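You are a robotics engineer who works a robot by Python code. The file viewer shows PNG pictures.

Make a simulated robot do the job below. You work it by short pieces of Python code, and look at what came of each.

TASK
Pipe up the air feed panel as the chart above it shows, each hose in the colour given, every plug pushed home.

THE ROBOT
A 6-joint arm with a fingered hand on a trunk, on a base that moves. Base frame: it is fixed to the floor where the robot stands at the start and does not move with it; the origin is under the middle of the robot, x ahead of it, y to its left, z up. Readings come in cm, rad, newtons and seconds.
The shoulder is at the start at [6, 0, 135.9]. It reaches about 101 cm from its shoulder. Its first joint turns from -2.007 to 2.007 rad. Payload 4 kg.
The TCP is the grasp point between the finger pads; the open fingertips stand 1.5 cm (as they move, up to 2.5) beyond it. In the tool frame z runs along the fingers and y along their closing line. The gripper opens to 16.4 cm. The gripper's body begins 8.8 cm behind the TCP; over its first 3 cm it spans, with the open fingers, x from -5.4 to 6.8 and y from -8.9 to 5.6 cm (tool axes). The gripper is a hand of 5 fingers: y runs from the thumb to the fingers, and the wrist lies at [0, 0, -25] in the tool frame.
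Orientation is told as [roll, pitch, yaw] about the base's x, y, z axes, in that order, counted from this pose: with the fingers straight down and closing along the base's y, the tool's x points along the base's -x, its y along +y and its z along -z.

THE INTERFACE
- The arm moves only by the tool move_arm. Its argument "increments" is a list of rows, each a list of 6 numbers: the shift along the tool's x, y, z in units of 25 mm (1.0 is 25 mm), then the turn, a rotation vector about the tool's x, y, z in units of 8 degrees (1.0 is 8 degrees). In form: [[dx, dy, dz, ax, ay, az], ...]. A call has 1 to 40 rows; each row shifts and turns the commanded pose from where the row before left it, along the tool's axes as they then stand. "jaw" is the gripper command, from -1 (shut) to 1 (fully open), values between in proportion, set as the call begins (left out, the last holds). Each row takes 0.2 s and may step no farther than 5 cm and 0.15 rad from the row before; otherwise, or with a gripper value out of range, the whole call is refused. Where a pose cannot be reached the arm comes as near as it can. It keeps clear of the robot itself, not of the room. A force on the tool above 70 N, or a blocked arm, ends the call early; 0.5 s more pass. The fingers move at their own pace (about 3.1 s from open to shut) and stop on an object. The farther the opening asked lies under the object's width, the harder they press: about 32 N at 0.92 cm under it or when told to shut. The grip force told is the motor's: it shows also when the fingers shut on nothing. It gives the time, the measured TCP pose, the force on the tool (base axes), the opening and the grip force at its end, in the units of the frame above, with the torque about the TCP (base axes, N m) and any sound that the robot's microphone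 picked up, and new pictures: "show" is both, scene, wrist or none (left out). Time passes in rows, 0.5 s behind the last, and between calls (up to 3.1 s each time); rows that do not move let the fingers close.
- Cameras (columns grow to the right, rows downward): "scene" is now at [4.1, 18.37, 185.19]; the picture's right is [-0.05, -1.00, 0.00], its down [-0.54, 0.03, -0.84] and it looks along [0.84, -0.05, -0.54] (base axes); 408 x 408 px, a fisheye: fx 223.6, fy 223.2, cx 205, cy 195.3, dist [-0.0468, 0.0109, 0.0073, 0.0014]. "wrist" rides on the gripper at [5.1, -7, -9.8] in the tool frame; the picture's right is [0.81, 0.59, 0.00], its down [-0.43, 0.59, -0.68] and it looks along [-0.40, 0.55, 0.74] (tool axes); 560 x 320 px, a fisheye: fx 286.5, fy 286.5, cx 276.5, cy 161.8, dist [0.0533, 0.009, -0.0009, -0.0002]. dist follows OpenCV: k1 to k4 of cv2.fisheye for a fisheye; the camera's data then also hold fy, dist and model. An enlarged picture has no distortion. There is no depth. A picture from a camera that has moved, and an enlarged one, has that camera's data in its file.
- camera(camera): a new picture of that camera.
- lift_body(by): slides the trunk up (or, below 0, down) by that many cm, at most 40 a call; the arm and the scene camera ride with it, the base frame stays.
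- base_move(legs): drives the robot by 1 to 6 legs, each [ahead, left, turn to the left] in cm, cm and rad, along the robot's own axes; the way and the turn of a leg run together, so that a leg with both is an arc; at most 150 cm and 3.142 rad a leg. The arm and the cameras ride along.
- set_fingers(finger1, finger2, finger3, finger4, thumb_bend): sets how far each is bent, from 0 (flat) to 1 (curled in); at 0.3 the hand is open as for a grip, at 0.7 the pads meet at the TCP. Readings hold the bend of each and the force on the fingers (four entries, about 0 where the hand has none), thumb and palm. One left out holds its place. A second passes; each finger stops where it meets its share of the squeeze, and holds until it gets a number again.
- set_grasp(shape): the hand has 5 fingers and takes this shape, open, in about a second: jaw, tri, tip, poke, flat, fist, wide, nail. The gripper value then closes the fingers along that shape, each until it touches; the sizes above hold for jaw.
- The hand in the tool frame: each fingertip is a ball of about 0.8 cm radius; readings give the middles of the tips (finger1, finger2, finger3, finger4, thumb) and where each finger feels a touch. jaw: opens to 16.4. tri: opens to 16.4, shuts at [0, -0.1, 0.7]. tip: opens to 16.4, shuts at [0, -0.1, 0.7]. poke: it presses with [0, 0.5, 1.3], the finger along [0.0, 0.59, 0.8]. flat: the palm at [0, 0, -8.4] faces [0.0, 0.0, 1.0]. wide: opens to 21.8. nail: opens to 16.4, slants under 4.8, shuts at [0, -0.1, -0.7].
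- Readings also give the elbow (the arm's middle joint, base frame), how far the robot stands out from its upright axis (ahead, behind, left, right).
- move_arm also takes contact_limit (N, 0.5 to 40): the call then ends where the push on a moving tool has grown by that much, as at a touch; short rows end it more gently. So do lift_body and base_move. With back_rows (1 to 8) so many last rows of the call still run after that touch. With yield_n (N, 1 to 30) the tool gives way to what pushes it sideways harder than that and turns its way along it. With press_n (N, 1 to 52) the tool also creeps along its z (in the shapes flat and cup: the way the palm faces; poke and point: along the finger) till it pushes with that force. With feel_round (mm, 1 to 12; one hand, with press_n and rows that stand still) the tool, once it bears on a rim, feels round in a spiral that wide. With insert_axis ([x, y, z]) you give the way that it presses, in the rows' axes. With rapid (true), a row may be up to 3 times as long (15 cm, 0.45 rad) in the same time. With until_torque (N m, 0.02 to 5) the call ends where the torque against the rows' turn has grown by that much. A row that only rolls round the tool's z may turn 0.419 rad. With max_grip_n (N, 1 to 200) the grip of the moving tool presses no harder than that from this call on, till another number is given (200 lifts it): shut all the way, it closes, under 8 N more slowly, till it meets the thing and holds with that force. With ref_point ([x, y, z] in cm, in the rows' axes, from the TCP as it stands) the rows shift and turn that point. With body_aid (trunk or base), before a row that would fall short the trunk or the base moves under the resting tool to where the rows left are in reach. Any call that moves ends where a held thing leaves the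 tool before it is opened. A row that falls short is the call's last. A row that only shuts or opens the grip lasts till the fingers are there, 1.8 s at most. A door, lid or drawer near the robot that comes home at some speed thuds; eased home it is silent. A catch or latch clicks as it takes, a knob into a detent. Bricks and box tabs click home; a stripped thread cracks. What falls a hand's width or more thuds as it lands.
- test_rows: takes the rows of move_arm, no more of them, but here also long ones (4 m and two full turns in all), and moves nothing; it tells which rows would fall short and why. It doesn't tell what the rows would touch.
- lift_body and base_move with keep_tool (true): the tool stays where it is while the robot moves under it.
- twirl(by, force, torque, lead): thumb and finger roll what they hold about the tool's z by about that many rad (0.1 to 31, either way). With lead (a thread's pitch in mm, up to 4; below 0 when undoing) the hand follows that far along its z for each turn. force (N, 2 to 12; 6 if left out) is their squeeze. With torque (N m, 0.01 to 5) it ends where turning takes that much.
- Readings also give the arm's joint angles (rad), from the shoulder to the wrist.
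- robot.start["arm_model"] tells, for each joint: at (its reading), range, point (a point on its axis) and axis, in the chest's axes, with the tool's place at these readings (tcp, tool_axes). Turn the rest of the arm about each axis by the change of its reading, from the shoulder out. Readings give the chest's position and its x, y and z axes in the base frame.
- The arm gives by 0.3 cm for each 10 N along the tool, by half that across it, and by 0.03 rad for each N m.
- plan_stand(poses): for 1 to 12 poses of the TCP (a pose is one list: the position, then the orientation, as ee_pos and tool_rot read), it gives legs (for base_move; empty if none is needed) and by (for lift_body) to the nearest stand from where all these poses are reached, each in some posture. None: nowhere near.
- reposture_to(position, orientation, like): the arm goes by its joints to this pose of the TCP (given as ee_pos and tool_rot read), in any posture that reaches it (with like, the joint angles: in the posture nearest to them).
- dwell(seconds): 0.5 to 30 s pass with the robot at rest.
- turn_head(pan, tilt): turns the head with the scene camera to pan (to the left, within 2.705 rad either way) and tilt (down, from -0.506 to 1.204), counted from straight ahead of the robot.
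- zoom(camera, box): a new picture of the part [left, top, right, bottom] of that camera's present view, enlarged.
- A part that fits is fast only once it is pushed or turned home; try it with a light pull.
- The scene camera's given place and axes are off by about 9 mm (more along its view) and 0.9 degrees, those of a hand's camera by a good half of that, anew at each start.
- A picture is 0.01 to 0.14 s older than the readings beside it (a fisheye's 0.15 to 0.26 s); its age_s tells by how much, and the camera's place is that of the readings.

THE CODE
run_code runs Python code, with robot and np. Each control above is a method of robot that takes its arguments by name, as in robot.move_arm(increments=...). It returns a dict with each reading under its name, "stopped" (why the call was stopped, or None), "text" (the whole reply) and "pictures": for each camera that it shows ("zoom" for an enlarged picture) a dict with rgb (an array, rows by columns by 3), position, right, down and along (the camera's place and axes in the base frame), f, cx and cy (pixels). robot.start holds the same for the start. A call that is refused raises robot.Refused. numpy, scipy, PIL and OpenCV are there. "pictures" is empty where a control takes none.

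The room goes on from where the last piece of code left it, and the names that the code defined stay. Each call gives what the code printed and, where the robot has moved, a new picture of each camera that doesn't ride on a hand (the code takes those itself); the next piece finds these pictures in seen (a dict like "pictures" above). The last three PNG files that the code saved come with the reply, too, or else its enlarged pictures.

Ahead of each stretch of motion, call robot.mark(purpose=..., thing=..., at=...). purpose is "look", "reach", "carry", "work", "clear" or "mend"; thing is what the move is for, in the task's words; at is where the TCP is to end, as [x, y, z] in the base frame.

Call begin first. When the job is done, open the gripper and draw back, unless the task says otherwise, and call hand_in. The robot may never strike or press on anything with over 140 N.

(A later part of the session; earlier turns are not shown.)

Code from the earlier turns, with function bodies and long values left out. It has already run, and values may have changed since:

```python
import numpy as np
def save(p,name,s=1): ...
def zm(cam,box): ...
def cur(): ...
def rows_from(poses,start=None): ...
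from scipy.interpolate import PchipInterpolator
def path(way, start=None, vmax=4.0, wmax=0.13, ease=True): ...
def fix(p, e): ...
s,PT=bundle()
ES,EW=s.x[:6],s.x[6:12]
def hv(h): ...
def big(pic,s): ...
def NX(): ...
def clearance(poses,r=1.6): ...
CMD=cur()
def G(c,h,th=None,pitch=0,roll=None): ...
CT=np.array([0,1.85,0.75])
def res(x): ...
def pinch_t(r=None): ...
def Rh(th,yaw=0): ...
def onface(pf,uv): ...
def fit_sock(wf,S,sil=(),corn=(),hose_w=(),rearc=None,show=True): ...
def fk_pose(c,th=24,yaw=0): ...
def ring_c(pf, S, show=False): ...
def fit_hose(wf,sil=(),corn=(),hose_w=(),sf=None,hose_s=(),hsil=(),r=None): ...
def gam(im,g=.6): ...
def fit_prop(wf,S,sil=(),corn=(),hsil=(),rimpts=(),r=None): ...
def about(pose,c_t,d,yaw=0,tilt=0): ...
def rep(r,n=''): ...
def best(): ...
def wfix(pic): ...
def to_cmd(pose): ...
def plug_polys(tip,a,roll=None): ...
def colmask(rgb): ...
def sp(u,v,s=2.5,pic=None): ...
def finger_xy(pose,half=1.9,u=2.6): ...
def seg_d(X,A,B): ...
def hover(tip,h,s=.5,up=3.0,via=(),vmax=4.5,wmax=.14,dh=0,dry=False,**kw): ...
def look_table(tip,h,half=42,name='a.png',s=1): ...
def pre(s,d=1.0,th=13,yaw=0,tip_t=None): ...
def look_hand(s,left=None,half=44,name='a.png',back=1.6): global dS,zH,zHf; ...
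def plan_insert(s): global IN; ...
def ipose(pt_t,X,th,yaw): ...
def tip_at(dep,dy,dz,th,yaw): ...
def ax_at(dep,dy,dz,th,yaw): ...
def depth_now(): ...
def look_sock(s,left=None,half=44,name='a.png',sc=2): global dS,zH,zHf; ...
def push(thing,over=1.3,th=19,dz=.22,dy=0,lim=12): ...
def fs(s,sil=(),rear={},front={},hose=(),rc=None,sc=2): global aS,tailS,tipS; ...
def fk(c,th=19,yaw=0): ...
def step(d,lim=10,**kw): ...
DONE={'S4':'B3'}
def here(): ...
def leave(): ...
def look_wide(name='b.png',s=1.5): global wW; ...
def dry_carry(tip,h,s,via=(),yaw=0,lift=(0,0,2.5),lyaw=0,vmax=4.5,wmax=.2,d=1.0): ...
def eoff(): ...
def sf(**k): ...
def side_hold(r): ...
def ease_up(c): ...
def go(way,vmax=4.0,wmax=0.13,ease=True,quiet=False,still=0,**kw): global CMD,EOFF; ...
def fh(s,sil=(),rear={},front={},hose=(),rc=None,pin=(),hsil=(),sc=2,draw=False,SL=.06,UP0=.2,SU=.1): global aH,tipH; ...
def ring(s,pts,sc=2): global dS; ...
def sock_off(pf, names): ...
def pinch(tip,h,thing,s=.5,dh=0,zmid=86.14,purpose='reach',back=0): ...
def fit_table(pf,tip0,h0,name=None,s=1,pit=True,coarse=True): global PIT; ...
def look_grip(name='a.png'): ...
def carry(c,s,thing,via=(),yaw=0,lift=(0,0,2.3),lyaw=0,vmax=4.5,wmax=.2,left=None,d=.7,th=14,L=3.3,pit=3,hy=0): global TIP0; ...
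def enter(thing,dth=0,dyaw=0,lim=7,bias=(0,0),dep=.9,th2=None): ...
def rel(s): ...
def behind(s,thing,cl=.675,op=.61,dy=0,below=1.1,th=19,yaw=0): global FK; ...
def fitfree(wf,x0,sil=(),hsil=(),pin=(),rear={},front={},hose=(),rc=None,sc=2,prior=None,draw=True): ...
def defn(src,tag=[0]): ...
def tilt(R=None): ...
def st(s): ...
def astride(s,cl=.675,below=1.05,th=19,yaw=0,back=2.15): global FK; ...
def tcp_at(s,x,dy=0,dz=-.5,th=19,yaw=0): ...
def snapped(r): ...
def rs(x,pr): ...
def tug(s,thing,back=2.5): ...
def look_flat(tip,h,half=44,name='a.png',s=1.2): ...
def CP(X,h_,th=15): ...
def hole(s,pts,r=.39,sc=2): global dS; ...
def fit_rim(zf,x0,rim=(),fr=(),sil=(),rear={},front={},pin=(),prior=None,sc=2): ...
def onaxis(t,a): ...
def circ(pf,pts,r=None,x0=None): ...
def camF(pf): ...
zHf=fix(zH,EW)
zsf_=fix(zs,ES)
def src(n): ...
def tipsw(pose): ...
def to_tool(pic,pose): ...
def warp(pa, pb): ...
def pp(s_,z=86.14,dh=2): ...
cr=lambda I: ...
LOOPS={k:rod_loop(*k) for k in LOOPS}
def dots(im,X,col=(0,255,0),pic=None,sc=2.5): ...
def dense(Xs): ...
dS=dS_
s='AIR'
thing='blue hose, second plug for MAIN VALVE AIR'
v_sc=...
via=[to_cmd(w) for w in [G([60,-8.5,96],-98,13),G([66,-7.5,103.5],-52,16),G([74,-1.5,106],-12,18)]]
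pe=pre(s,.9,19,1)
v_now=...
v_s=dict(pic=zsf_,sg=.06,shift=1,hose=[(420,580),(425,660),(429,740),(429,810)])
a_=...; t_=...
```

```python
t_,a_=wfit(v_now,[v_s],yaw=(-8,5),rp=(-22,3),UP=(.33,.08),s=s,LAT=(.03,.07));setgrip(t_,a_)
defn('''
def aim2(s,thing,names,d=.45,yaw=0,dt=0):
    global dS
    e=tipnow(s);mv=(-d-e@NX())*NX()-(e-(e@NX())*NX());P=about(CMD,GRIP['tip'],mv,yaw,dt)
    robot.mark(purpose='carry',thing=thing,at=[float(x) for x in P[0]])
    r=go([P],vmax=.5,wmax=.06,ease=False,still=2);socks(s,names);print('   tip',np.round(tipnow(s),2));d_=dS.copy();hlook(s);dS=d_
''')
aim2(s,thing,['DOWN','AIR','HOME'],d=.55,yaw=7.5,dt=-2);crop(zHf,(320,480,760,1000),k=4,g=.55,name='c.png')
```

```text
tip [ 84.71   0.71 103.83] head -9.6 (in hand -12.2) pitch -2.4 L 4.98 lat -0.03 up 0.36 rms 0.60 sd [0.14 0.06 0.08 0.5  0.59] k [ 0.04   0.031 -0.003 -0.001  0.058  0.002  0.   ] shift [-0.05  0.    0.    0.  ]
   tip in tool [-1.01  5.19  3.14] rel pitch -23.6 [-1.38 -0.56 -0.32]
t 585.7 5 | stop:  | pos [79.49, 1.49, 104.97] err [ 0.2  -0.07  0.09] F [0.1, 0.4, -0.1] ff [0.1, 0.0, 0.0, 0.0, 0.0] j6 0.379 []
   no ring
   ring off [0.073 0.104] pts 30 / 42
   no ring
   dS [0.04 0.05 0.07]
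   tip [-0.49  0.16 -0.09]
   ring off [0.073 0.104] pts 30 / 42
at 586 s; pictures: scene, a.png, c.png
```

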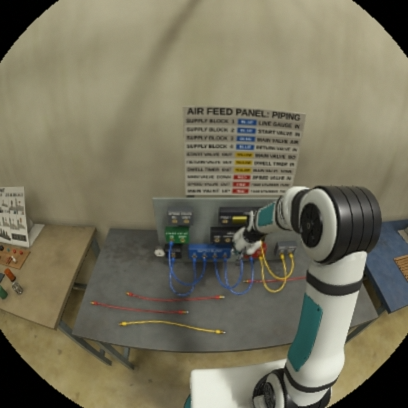

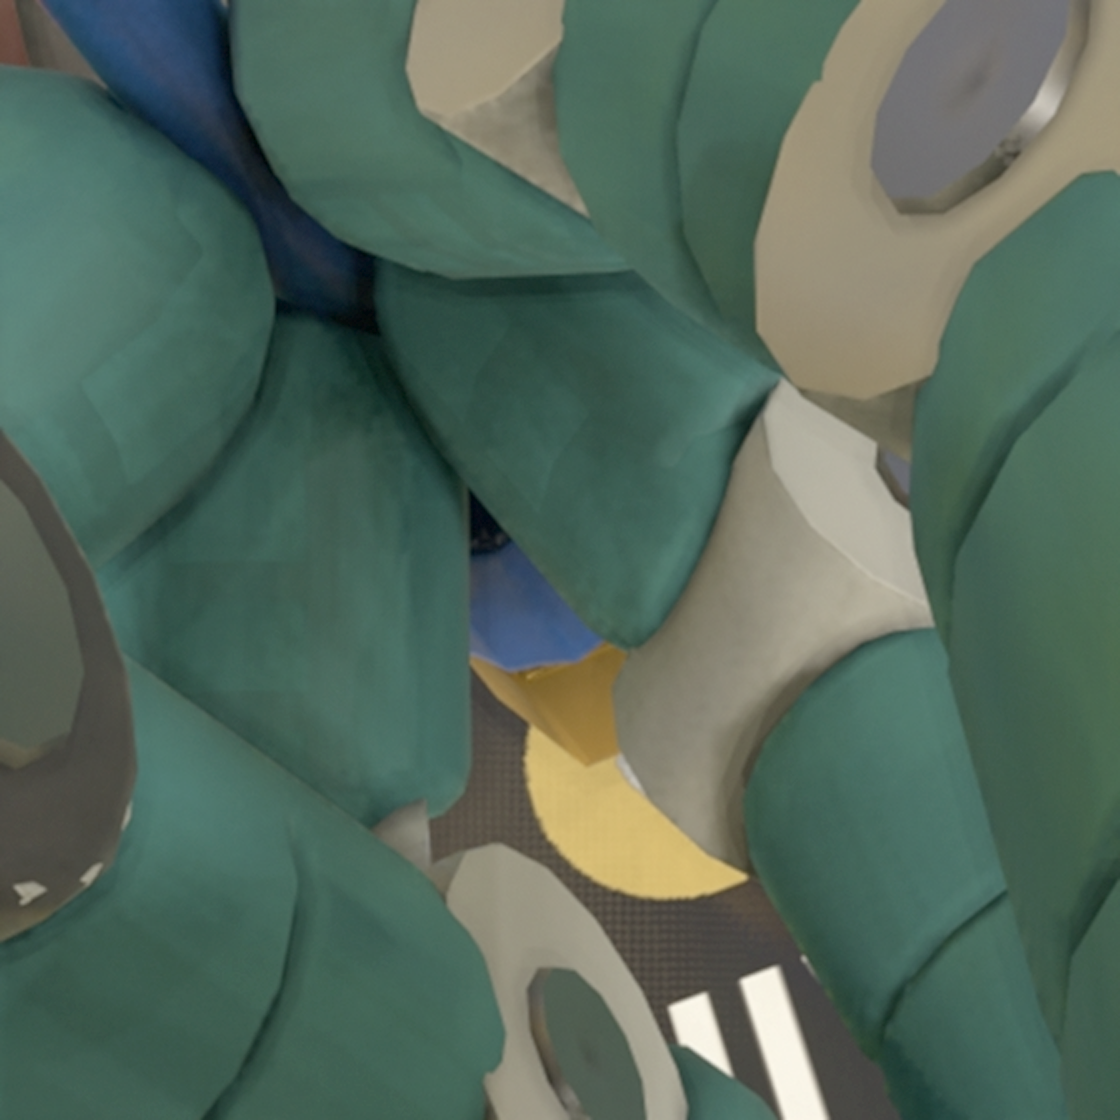

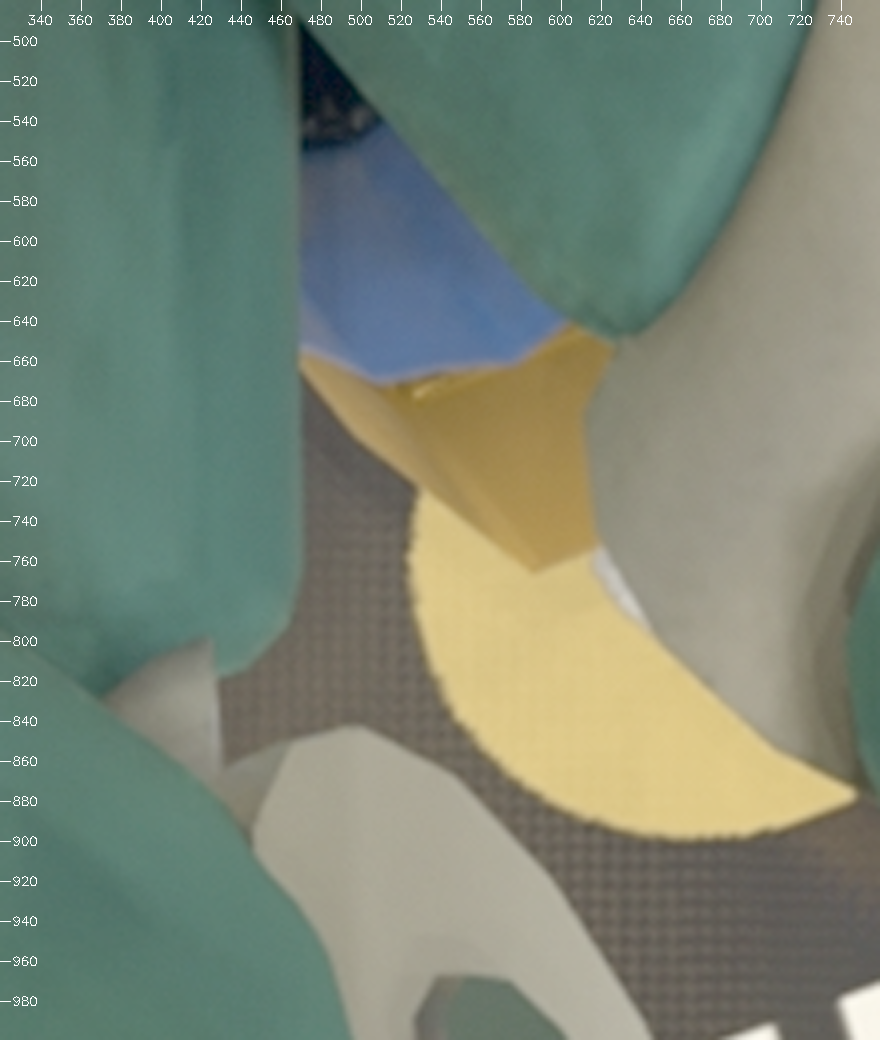

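```python
ring(s,[(528,730),(524,765),(532,810),(556,850),(600,885),(650,898),(700,896),(742,881)])
v_now=dict(rim=[(472,555),(492,552),(510,543)],fr=[(472,653),(511,671),(577,660),(600,643)],hsil=[(472,670),(490,692),(540,731),(610,756)],front={2:(497,699),1:(586,766)},rear={1:(525,681)},pin=[(616,763),(628,782),(638,792)],hose=[(150,35),(205,125),(262,215),(318,280)])
t_,a_=wfit(v_now,[],yaw=(-12,4),rp=(-23,3),UP=(.33,.08),s=s,LAT=(.03,.07),draw=True)
```

```text
ring [0.06 0.11] max 0.6
tip [ 85.71   1.31 104.24] head -2.3 (in hand -12.8) pitch 0.5 L 5.11 lat 0.05 up 0.34 rms 2.11 sd [0.14 0.04 0.07 0.63 0.57] k [ 0.029  0.013 -0.003 -0.    -0.002  0.001  0.   ] shift [0. 0. 0. 0.]
   tip in tool [-1.16  5.31  3.13] rel pitch -23.1 [-0.32  0.01 -0.07]
at 586 s; pictures: b.png
```

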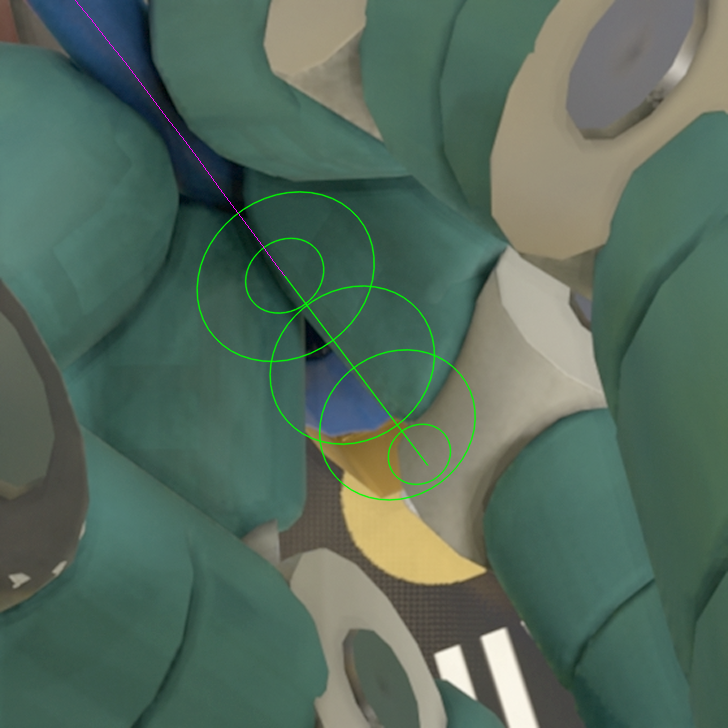

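```python
v_now.pop('pin')
t_,a_=wfit(v_now,[],yaw=(-12,4),rp=(-23,3),UP=(.33,.08),s=s,LAT=(.03,.07));setgrip(t_,a_)
d=feed(s,thing,gain=.7,dep=.72);dS_=dS.copy();socks(s,['DOWN','AIR']);print(rel(s));crop(zHf,(380,440,780,900),k=4,g=.55,name='b.png')
```

```text
tip [ 85.72   1.31 104.18] head -2.0 (in hand -12.6) pitch -0.4 L 5.12 lat 0.07 up 0.32 rms 0.57 sd [0.14 0.04 0.07 0.53 0.57] k [ 0.034 -0.005 -0.003 -0.    -0.001  0.001  0.   ] shift [0. 0. 0. 0.]
   tip in tool [-1.16  5.29  3.18] rel pitch -24.1 [-0.32  0.01 -0.13]
t 586.9 5 | stop:  | pos [80.4, 1.48, 105.05] err [ 0.07 -0.05  0.08] F [-5.1, 0.4, 0.1] ff [0.1, 0.0, 0.0, 0.0, 0.0] j6 0.396 []
   tips [[0.88, 0.72, 0.99], [-0.68, 0.57, 0.71]] touch [0, 0] bend [0.66, 0.69] rel [-4.73  0.42  0.22] tcp -5.64 th 23.4
   ring off [ 0.03  -0.024] pts 29 / 32
   tip by fingers [ 0.37  0.03 -0.14]
   no ring
   ring off [ 0.031 -0.021] pts 29 / 32
   dS [-0.    0.03 -0.02]
[-4.73  0.46  0.34]
at 587 s; pictures: scene, a.png, b.png
```

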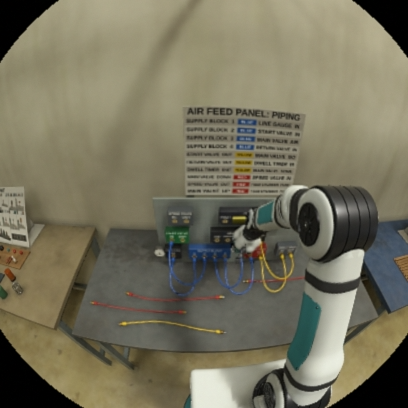

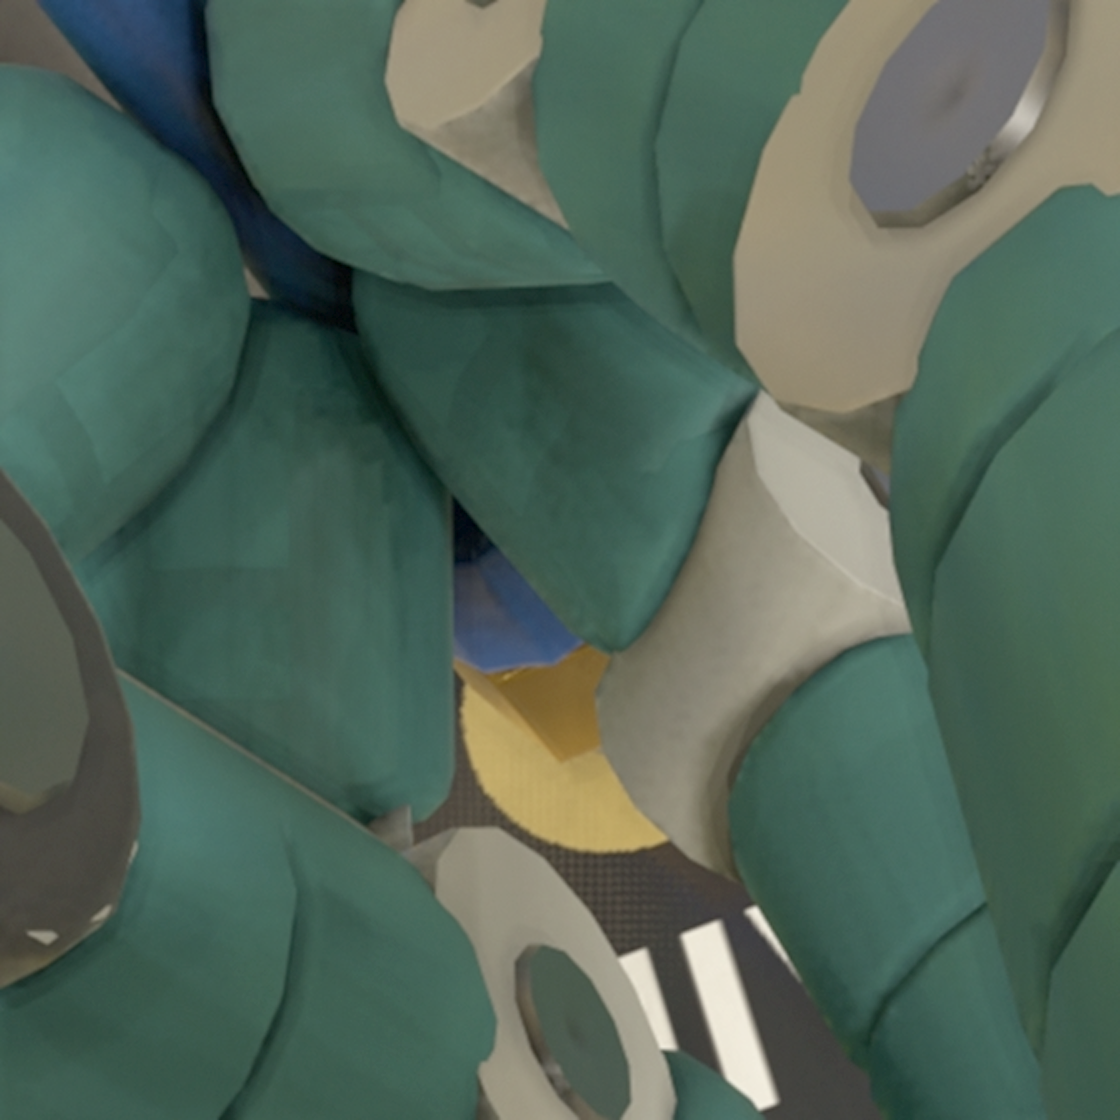

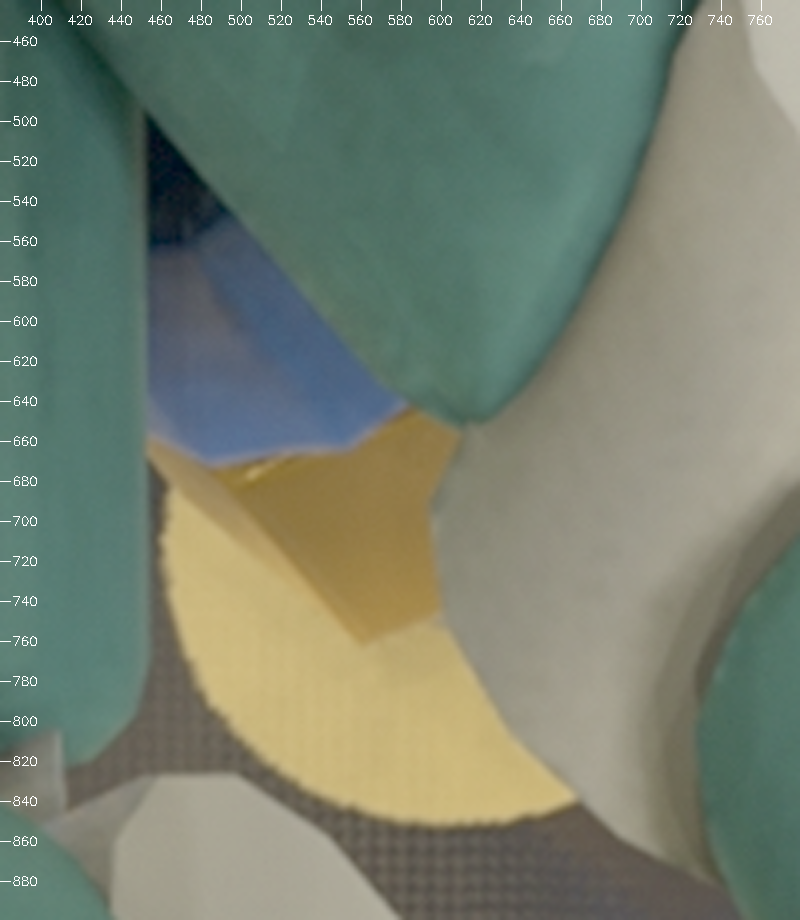

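```python
v_now=dict(rim=[(456,563),(476,562),(495,549)],fr=[(456,658),(485,672),(551,663),(580,643)],hsil=[(456,671),(500,713),(530,738),(592,749)],front={1:(561,762)},rear={1:(499,684)},hose=[(122,35),(180,125),(238,215),(295,280)])
for dep in(None,0.,.45):
    t2,a2=wfit(v_now,[],yaw=(-12,4),rp=(-24,3),UP=(.33,.08),s=s,LAT=(.05,.07),dep=dep)
```

```text
tip [ 86.46   1.22 104.05] head -2.3 (in hand -12.7) pitch -2.1 L 5.19 lat 0.17 up 0.31 rms 0.62 sd [0.16 0.05 0.08 0.59 0.6 ] k [ 0.033 -0.001 -0.003 -0.    -0.002  0.001  0.   ] shift [0. 0. 0. 0.]
   tip in tool [-1.19  5.06  3.28] rel pitch -25.5 [ 0.42 -0.04 -0.14]
tip [ 86.1    1.31 104.2 ] head -2.3 (in hand -12.7) pitch -2.6 L 4.82 lat 0.10 up 0.12 rms 0.73 sd [0.12 0.04 0.06 0.62 0.64] k [ 0.037 -0.001 -0.005 -0.    -0.005  0.001  0.   ] shift [0. 0. 0. 0.]
   tip in tool [-1.05  4.81  3.  ] rel pitch -25.9 [0.07 0.05 0.02]
tip [ 86.48   1.22 104.04] head -2.3 (in hand -12.7) pitch -2.1 L 5.21 lat 0.17 up 0.32 rms 0.61 sd [0.08 0.04 0.05 0.59 0.6 ] k [ 0.033 -0.002 -0.003 -0.    -0.002  0.001  0.   ] shift [0. 0. 0. 0.]
   tip in tool [-1.2   5.07  3.3 ] rel pitch -25.5 [ 0.44 -0.04 -0.14]
at 587 s; pictures: none, as the robot has not moved
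```

```python
defn('''
def hhome(s,thing,y=.12,z=.3,fw=1.7,lim=14,th=None,yaw=0):
    q=rel(s);d=np.array([0,y-q[1],z-q[2]]);pt=pinch_t();dt=0 if th is None else min(tilt()-th,0)
    way=[about(CMD,pt,.25*NX()+d*.75,yaw*.5,dt*.6),about(CMD,pt,.9*NX()+d,yaw,dt),about(CMD,pt,fw*NX()+d,yaw,dt)]
    print(clearance([(way[-1][0]-.6*NX(),way[-1][1])],(1.,1.)))
    robot.mark(purpose='work',thing=thing,at=[float(x) for x in way[-1][0]])
    r=go(way,vmax=.35,wmax=.04,ease=False,contact_limit=lim);st(s);print('   snapped',snapped(r));return snapped(r)
''')
ok=hhome(s,thing,y=.2,z=.3,fw=1.7,yaw=-5);hlook(s)
```

```text
{'table': (18.16, 'f1', 0), 'panel': (5.19, 'f3', 0), 'blocks': (1.79, 'f3', 0), 'barrel': (1.97, 'body', 0)}
t 588.4 6 | stop:  | pos [81.65, 1.32, 104.76] err [-0.36  0.01 -0.17] F [-11.9, 1.4, 0.0] ff [0.0, 0.0, 0.0, 0.0, 0.0] j6 0.422 ['heard: snap']
   tips [[0.79, 0.37, 0.97], [-0.77, 0.23, 0.5]] touch [0, 0] bend [0.68, 0.71] rel [-3.82  0.11  0.01] tcp -4.39 th 22.8
   snapped True
   ring off [ 0.163 -0.026] pts 16 / 17
at 589 s; pictures: scene, a.png
```

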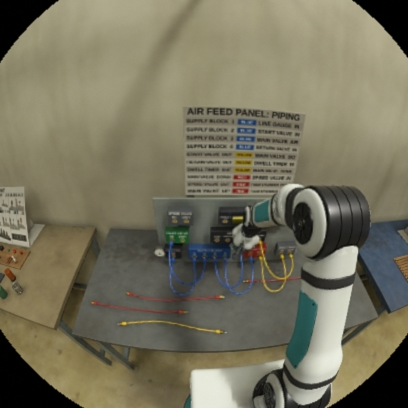

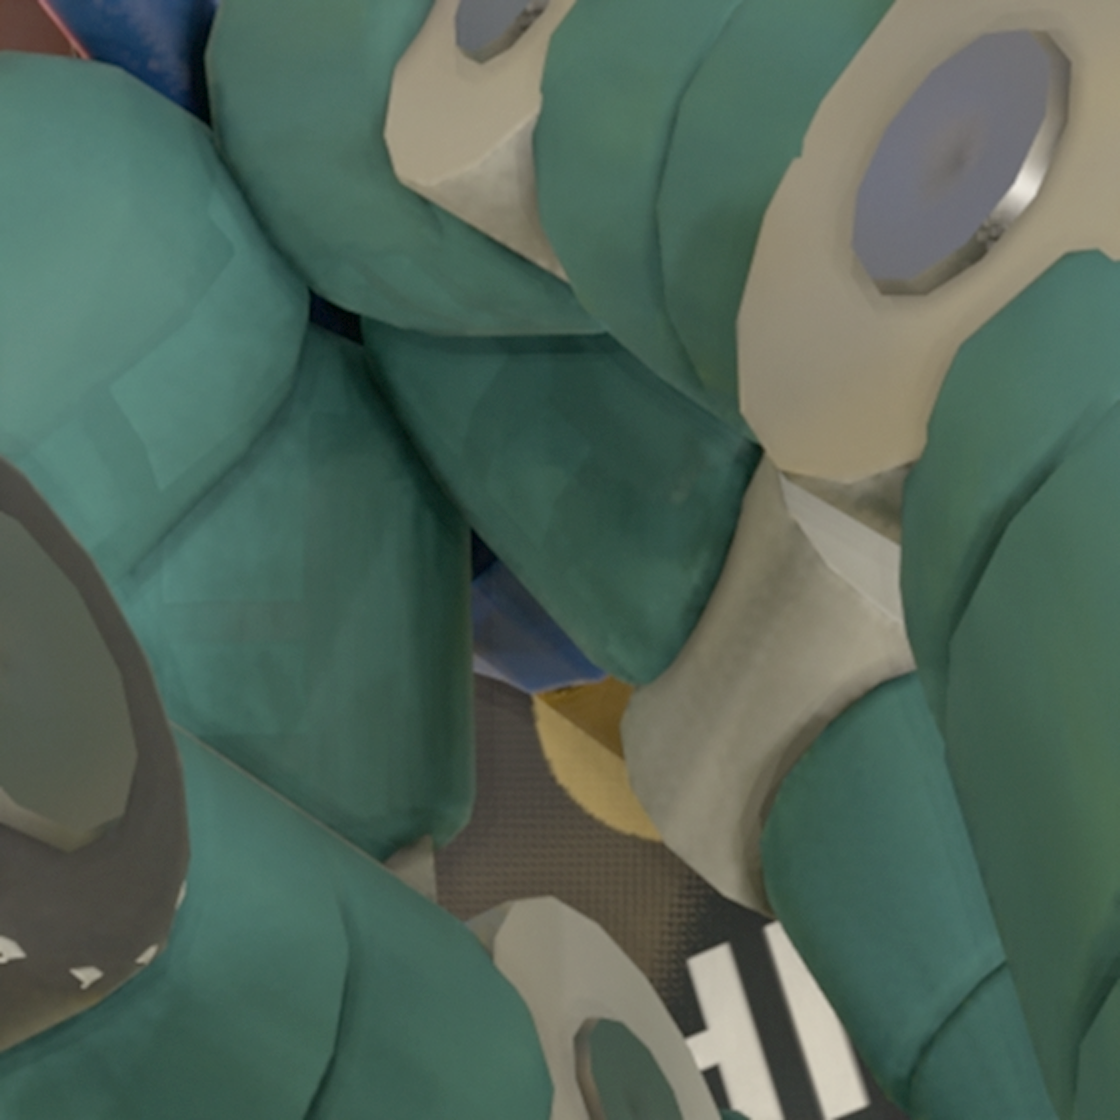

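```python
Fx=hout(s,thing,to=-5.65,side=.6);print(Fx)
zs=zm('scene',[85,255,235,355]);zsf=fix(zs,ES);save(gam(big(zs,2.5),.8),'b.png')
```

```text
t 589.5 3 | stop:  | pos [80.58, 1.28, 104.96] err [ 0.19 -0.07  0.03] F [1.6, 0.1, 0.7] ff [0.0, 0.1, 0.0, 0.1, 0.1] j6 0.393 []
   tips [[0.79, 0.76, 0.95], [-0.77, 0.88, 0.79]] touch [0, 0] bend [0.66, 0.68] rel [-4.37 -0.02  0.31] tcp -5.46 th 23.4
t 590.8 fingers | stop:  | pos [80.56, 1.28, 105.1] err [ 0.17 -0.07  0.17] F [0.4, -0.1, 0.0] ff [0.0, 0.0, 0.0, 0.0, 0.1] j6 0.394 []
   ring off [0.105 0.057] pts 13 / 32
1.6
at 591 s; pictures: scene, a.png, b.png
```

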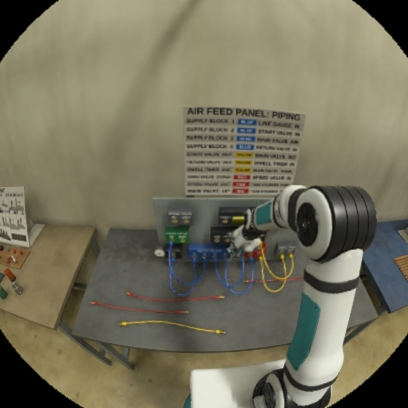

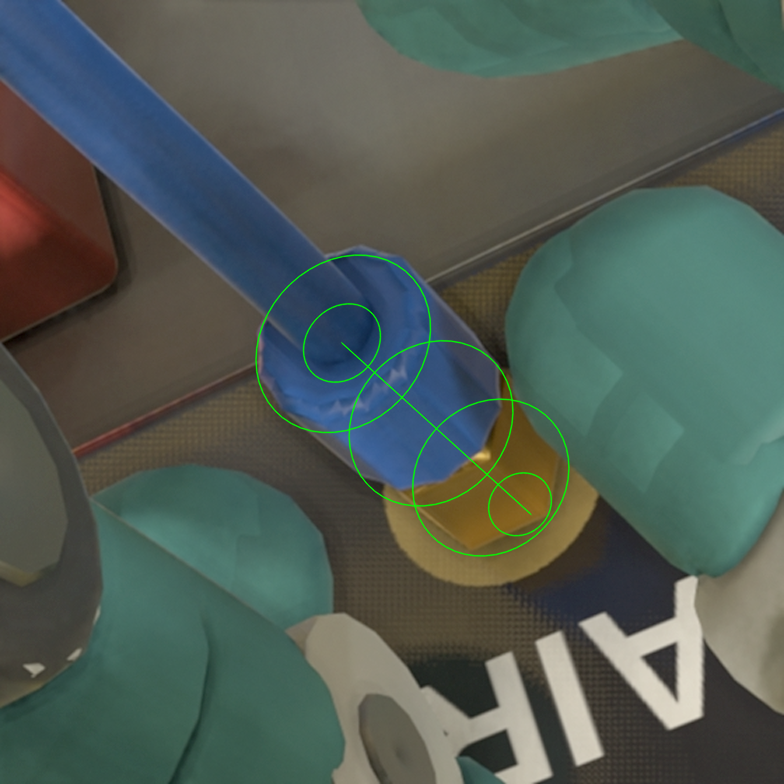

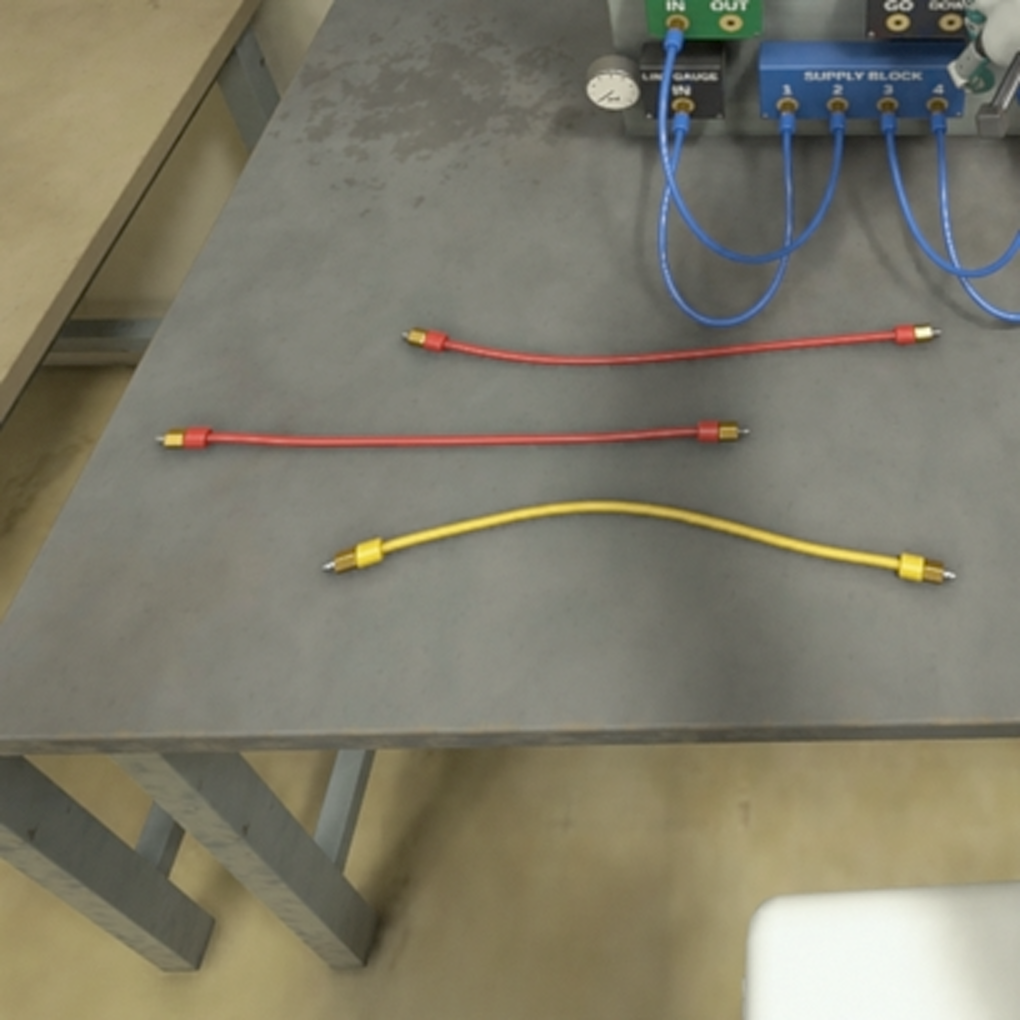

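```python
DONE['AIR']='B4';LOOPS[('S3','AIR')]=rod_loop('S3','AIR');OBS=dense(LOOPS.values())
tL,hL=loc((322,568),(383,548));tR,hR=loc((956,576),(899,565))
def rod_from(pts,h,L=36.):
    P=np.array(pts,float);d=np.r_[0,np.cumsum(np.linalg.norm(np.diff(P,axis=0),axis=1))];f=PchipInterpolator(d,P);u=np.r_[np.linspace(0,L,NS),L+4]*d[-1]/(L+4)
    X=f(u);T=np.diff(X,axis=0);T/=np.linalg.norm(T,axis=1,keepdims=True);N=np.r_[np.full(NS-1,HP['w']*2),HP['mp']/2,HP['mp']/2]
    T,X,N=rod_step(T,X[0],-hv(h),X,N,L);return T,X,N,np.r_[X[0],h]
mid=[sp(*q) for q in[(450,528),(530,512),(610,507),(700,520),(800,548)]]
for q in mid: q[2]=85.4
sA=rod_from([tL-5*hv(hL)]+mid+[tR-4*hv(hR),tR],hL);sB=rod_from([tR-5*hv(hR)]+mid[::-1]+[tL-4*hv(hL),tL],hR)
def prof(q):
    T,X=q[:2];print('      slope behind plug',np.round(np.degrees(np.arcsin(T[-6:,2]))),'z',np.round(X[-6:,2]-85.07,1))
for way in([(55,48,95,90),(60,39,104,50),(71,29,107,12),(82.4,24.9,104.2,0)],[(55,48,95,90),(60,42,104,50),(70,34,107,12),(77,26,105,0),(82.4,24.9,104.2,0)],[(55,46,95,90),(58,33,106,45),(69,25,108,5),(82.4,24.9,104.2,0)]):
    q=rod_run(sA,way,obs=OBS);rod_rep(q);prof(q)
for way in([(54,14,95,-90),(60,10,104,-45),(71,10,107,-10),(82,10.5,104.2,0)],):
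    q=rod_run(sB,way,obs=OBS);rod_rep(q);prof(q)
```

```text
table plug [53.67 52.54 85.75] h 104.8 pitch 0.0 fill 0.99
   table plug [51.53  8.67 85.75] h -101.7 pitch 0.0 fill 0.99
   free tip [52.9  8.5 85.3] h -141 pitch -12 minx 52.9
      slope behind plug [-30. -26. -22. -19. -14. -12.] z [3.9 3.  2.2 1.6 1.1 0.2]
   free tip [52.2  9.4 85.3] h -144 pitch -13 minx 52.2
      slope behind plug [-30. -26. -23. -19. -15. -13.] z [4.  3.1 2.3 1.7 1.2 0.2]
   free tip [53.9  6.8 85.3] h -138 pitch -14 minx 53.9
      slope behind plug [-30. -26. -23. -20. -16. -14.] z [4.1 3.2 2.4 1.7 1.2 0.2]
   free tip [57.  32.2 85.3] h 126 pitch -12 minx 57.0
      slope behind plug [-29. -26. -22. -18. -14. -12.] z [3.8 3.  2.2 1.6 1.1 0.2]
at 591 s; pictures: b.png
```

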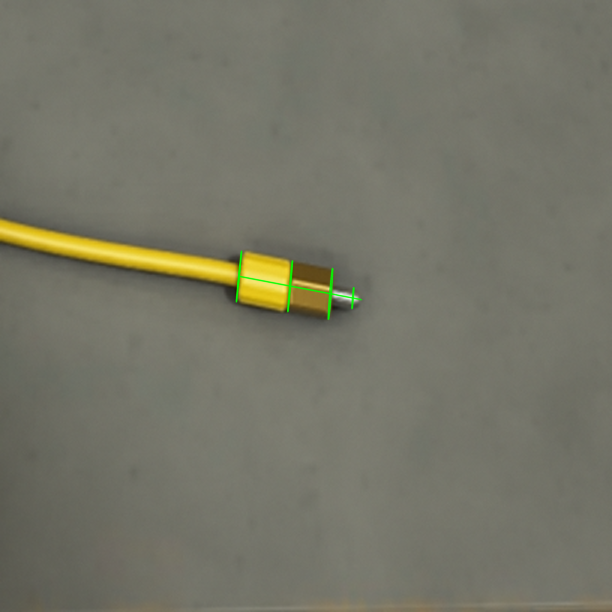

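```python
def reach(ways,v=12,w=.4):
    ps=path(ways,CMD,v,w);t=robot.test_rows(increments=rows_from(ps,CMD))['text'].split('fingertips')[0].strip();print(len(ps),t[:260])
for hh in(-130,-140,-148):
    reach([G([68,5,110],-40,15),G([57,12,95],hh+15,5),G([56.6,12,86.4],hh,0)])
for way in([(54,12,95,-90),(56,2,104,-45),(68,5,107,-10),(77,10,105,0),(82,10.5,104.2,0)],[(53,9,95,-90),(55,-3,103,-45),(66,2,107,-5),(77,10,105,0),(82,10.5,104.2,0)]):
    lg=[];q=rod_run(sB,way,obs=OBS,log=lg);rod_rep(q);prof(q);print(min(X[:,0].min() for X in lg))
for way in([(55,46,95,90),(58,30,106,45),(68,18,108,5),(77,23,105,0),(82.4,24.9,104.2,0)],[(55,48,97,90),(62,36,111,45),(72,25,112,5),(77,24,105,0),(82.4,24.9,104.2,0)]):
    q=rod_run(sA,way,obs=OBS);rod_rep(q);prof(q)
```

```text
7 every row is in reach
8 every row is in reach
8 every row is in reach
   free tip [54.7 29.9 85.3] h 133 pitch -13 minx 54.7
      slope behind plug [-29. -26. -22. -19. -15. -13.] z [3.9 3.  2.3 1.6 1.1 0.2]
51.15044739359983
   free tip [53.2 28.  85.3] h 139 pitch -13 minx 53.2
      slope behind plug [-30. -26. -23. -19. -15. -13.] z [4.  3.1 2.4 1.7 1.2 0.2]
50.268070656133
   free tip [54.3  6.3 85.3] h -136 pitch -14 minx 54.3
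      slope behind plug [-30. -27. -23. -20. -16. -14.] z [4.1 3.2 2.4 1.8 1.2 0.2]
   free tip [52.2  9.5 85.3] h -143 pitch -13 minx 52.2
      slope behind plug [-30. -26. -23. -19. -15. -13.] z [4.  3.1 2.3 1.7 1.2 0.2]
at 591 s; pictures: scene
```

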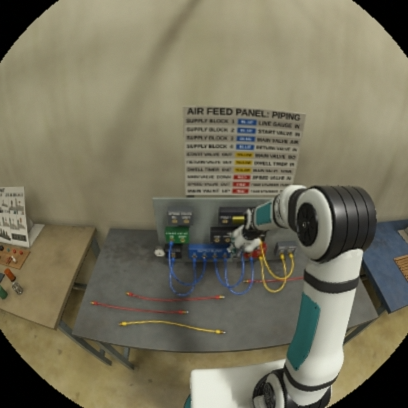

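```python
s='STout';thing='yellow hose, first plug for START VALVE OUT'
tip,h=tL,hL
p,R=CMD;st_=about(CMD,CT,(-3.5,0,4.5),5,0)
print(clearance(path([(p+[-.6,0,1.8],R),st_],CMD,1),(3.1,3.1)))
via=[G([66,20,110],40,15),G([56.5,43,96],92,12)]
ps=path([to_cmd(w) for w in via+[pp(-.7,88.2)]],st_,4.5,.148);print(len(ps),hclear([st_]+ps),clearance([st_]+ps,(3.1,11.7)))
reach([st_]+via+[pp(-.7)])
```

```text
{'table': (18.39, 'f1', 0), 'panel': (4.79, 'f3', 0), 'blocks': (1.39, 'f3', 0), 'barrel': (2.22, 'f3', 2)}
15 {} {'table': (2.28, 'f2', 15), 'panel': (7.96, 'f3', 0), 'blocks': (4.63, 'f3', 0), 'barrel': (3.73, 'f3', 0)}
7 every row is in reach
at 591 s; pictures: scene
```

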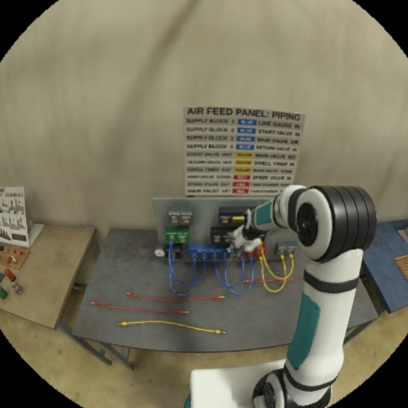

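```python
away('blue hose',d=(-3.5,0,4.5),yaw=5)
c,tip,h=approach(tip,h,thing,via,ws=.5,zmid=86.17)
```

```text
t 591.9 3 | stop:  | pos [77.04, 1.26, 109.24] err [ 0.13  0.08 -0.19] F [0.1, 0.0, -0.1] ff [0.1, 0.0, 0.1, 0.1, 0.0] j6 0.457 []
t 593.2 fingers | stop:  | pos [76.99, 1.25, 109.32] err [ 0.08  0.07 -0.11] F [0.6, -0.3, 0.6] ff [0.1, 0.0, 0.1, 0.0, 0.1] j6 0.457 []
15 rows {'table': (2.41, 'f2', 14), 'panel': (9.26, 'f3', 0), 'blocks': (5.91, 'f3', 0), 'barrel': (4.95, 'f3', 0)}
t 596.9 17 | stop:  | pos [55.37, 46.21, 88.61] err [0.08 0.09 0.04] F [0.0, -0.5, -0.1] ff [0.0, 0.0, 0.0, 0.0, 0.0] j6 0.511 []
   table plug [53.53 52.43 85.74] h 105.0 pitch -0.7 fill 0.98
   table plug [53.51 52.44 85.75] h 105.6 pitch 0.0 fill 0.98
t 597.9 5 | stop:  | pos [55.41, 45.92, 86.63] err [0.15 0.01 0.09] F [-0.1, -0.8, 0.1] ff [0.1, 0.0, 0.0, 0.0, 0.1] j6 0.482 []
   table plug [53.6  52.88 85.75] h 104.9 pitch 0.0 fill 0.99
   along/lat [ 0.54 -0.11] centre [54.83 47.8  86.28]
   dz -0.06
   NOT CLOSED
at 598 s; pictures: scene, a.png, b.png, c.png
```

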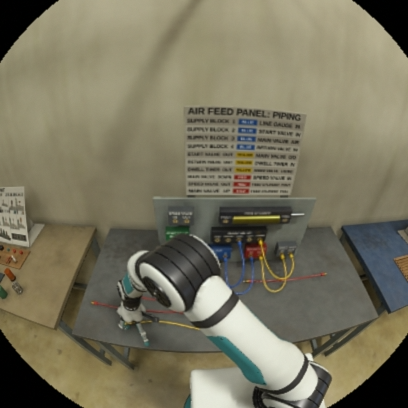

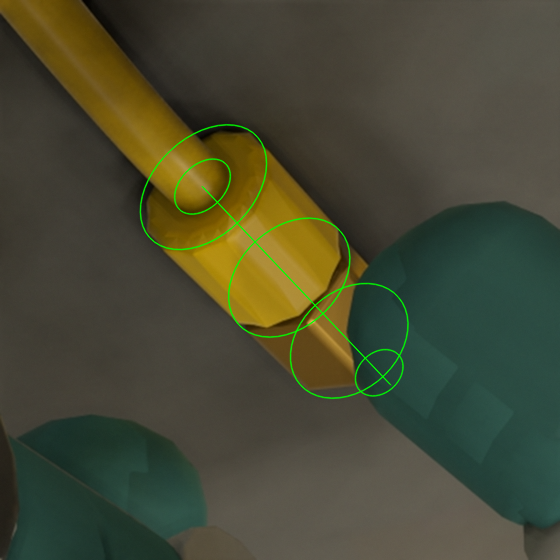

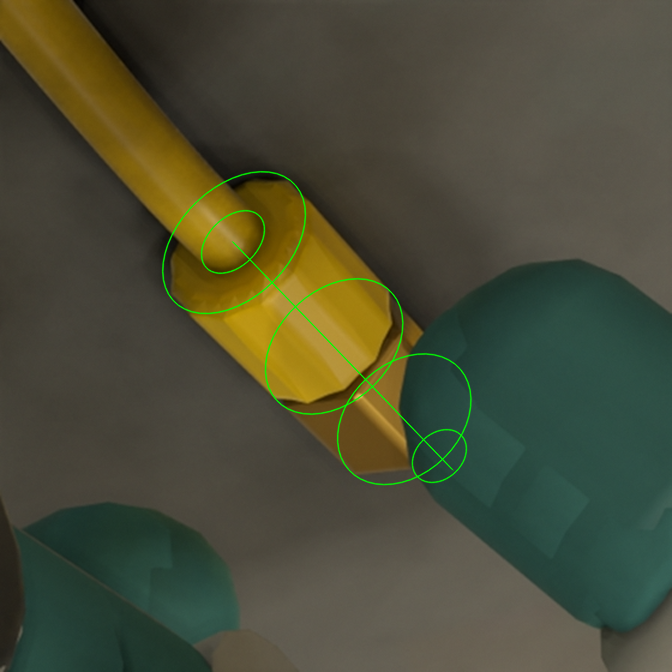

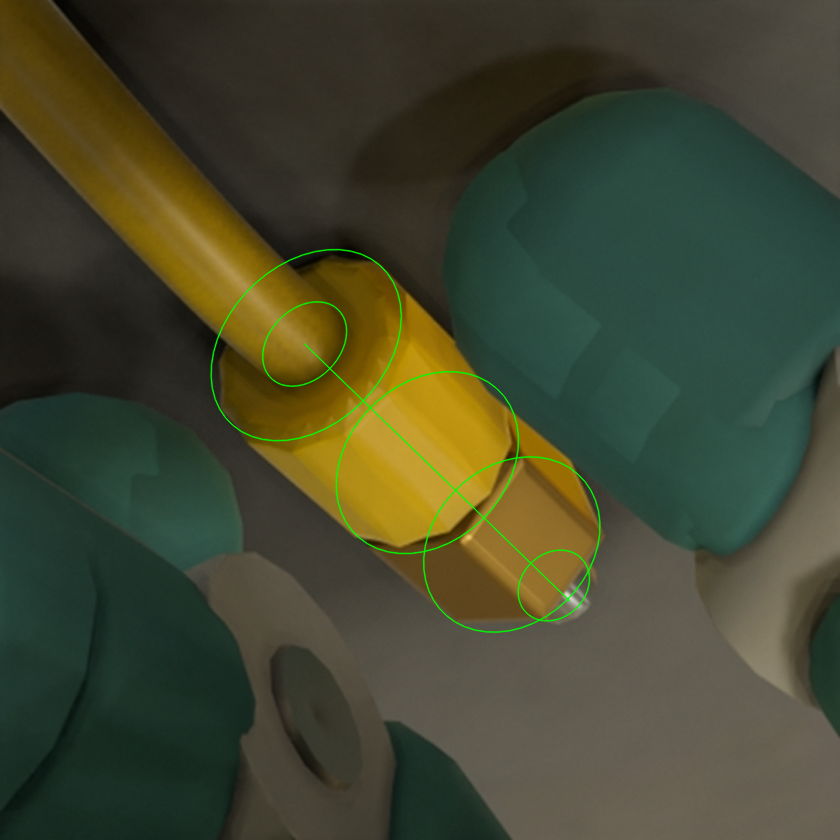

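```python
r=go([(CMD[0]+.33*hv(h),CMD[1])],vmax=.6,ease=False,still=0)
ok=close2(tip,h)
print(ok)
if width()>1.5:
    if lift1(s,thing,(0,0,3.2),0): sides()
    else: glook()
```

```text
t 598.4 1 | stop:  | pos [55.48, 46.18, 86.58] err [ 0.3  -0.05  0.04] F [1.0, 0.3, 0.3] ff [0.1, 0.1, 0.1, 0.0, 0.0] j6 0.485 []
t 599.7 fingers | stop:  | pos [55.48, 46.18, 86.61] err [ 0.3  -0.05  0.07] F [0.5, 0.8, 0.1] ff [0.1, 0.1, 0.4, 0.0, 0.0] j6 0.483 []
   tips [[0.92, 0.65, 0.83], [-0.86, 0.65, 0.83]] pinch z 85.93
True
t 601.0 6 | stop:  | pos [55.38, 46.32, 89.73] err [ 0.2   0.09 -0.01] F [-0.9, 0.3, 0.4] ff [0.1, 0.1, 0.0, 0.1, 0.1] j6 0.525 []
   tips [[11.08, -3.53, -0.94], [0.92, 0.65, 0.83], [-0.86, 0.75, 0.76], [-11.2, -3.6, -1.1]]
t 602.3 fingers | stop:  | pos [55.38, 46.35, 89.73] err [ 0.2   0.12 -0.01] F [0.0, -0.2, -0.2] ff [0.0, 0.1, 0.0, 0.0, 0.0] j6 0.527 []
    [0.67, 0.67, 0.67, 0.7, 1.0] [[1.21, -0.44, 0.73], [0.79, 0.8, 0.76], [-0.84, 0.94, 0.89], [-0.8, -0.31, 0.55]] [0.0, 0.1, 0.0, 0.0, 0.0, 0.0]
at 604 s; pictures: scene, c.png, a.png, b.png
```

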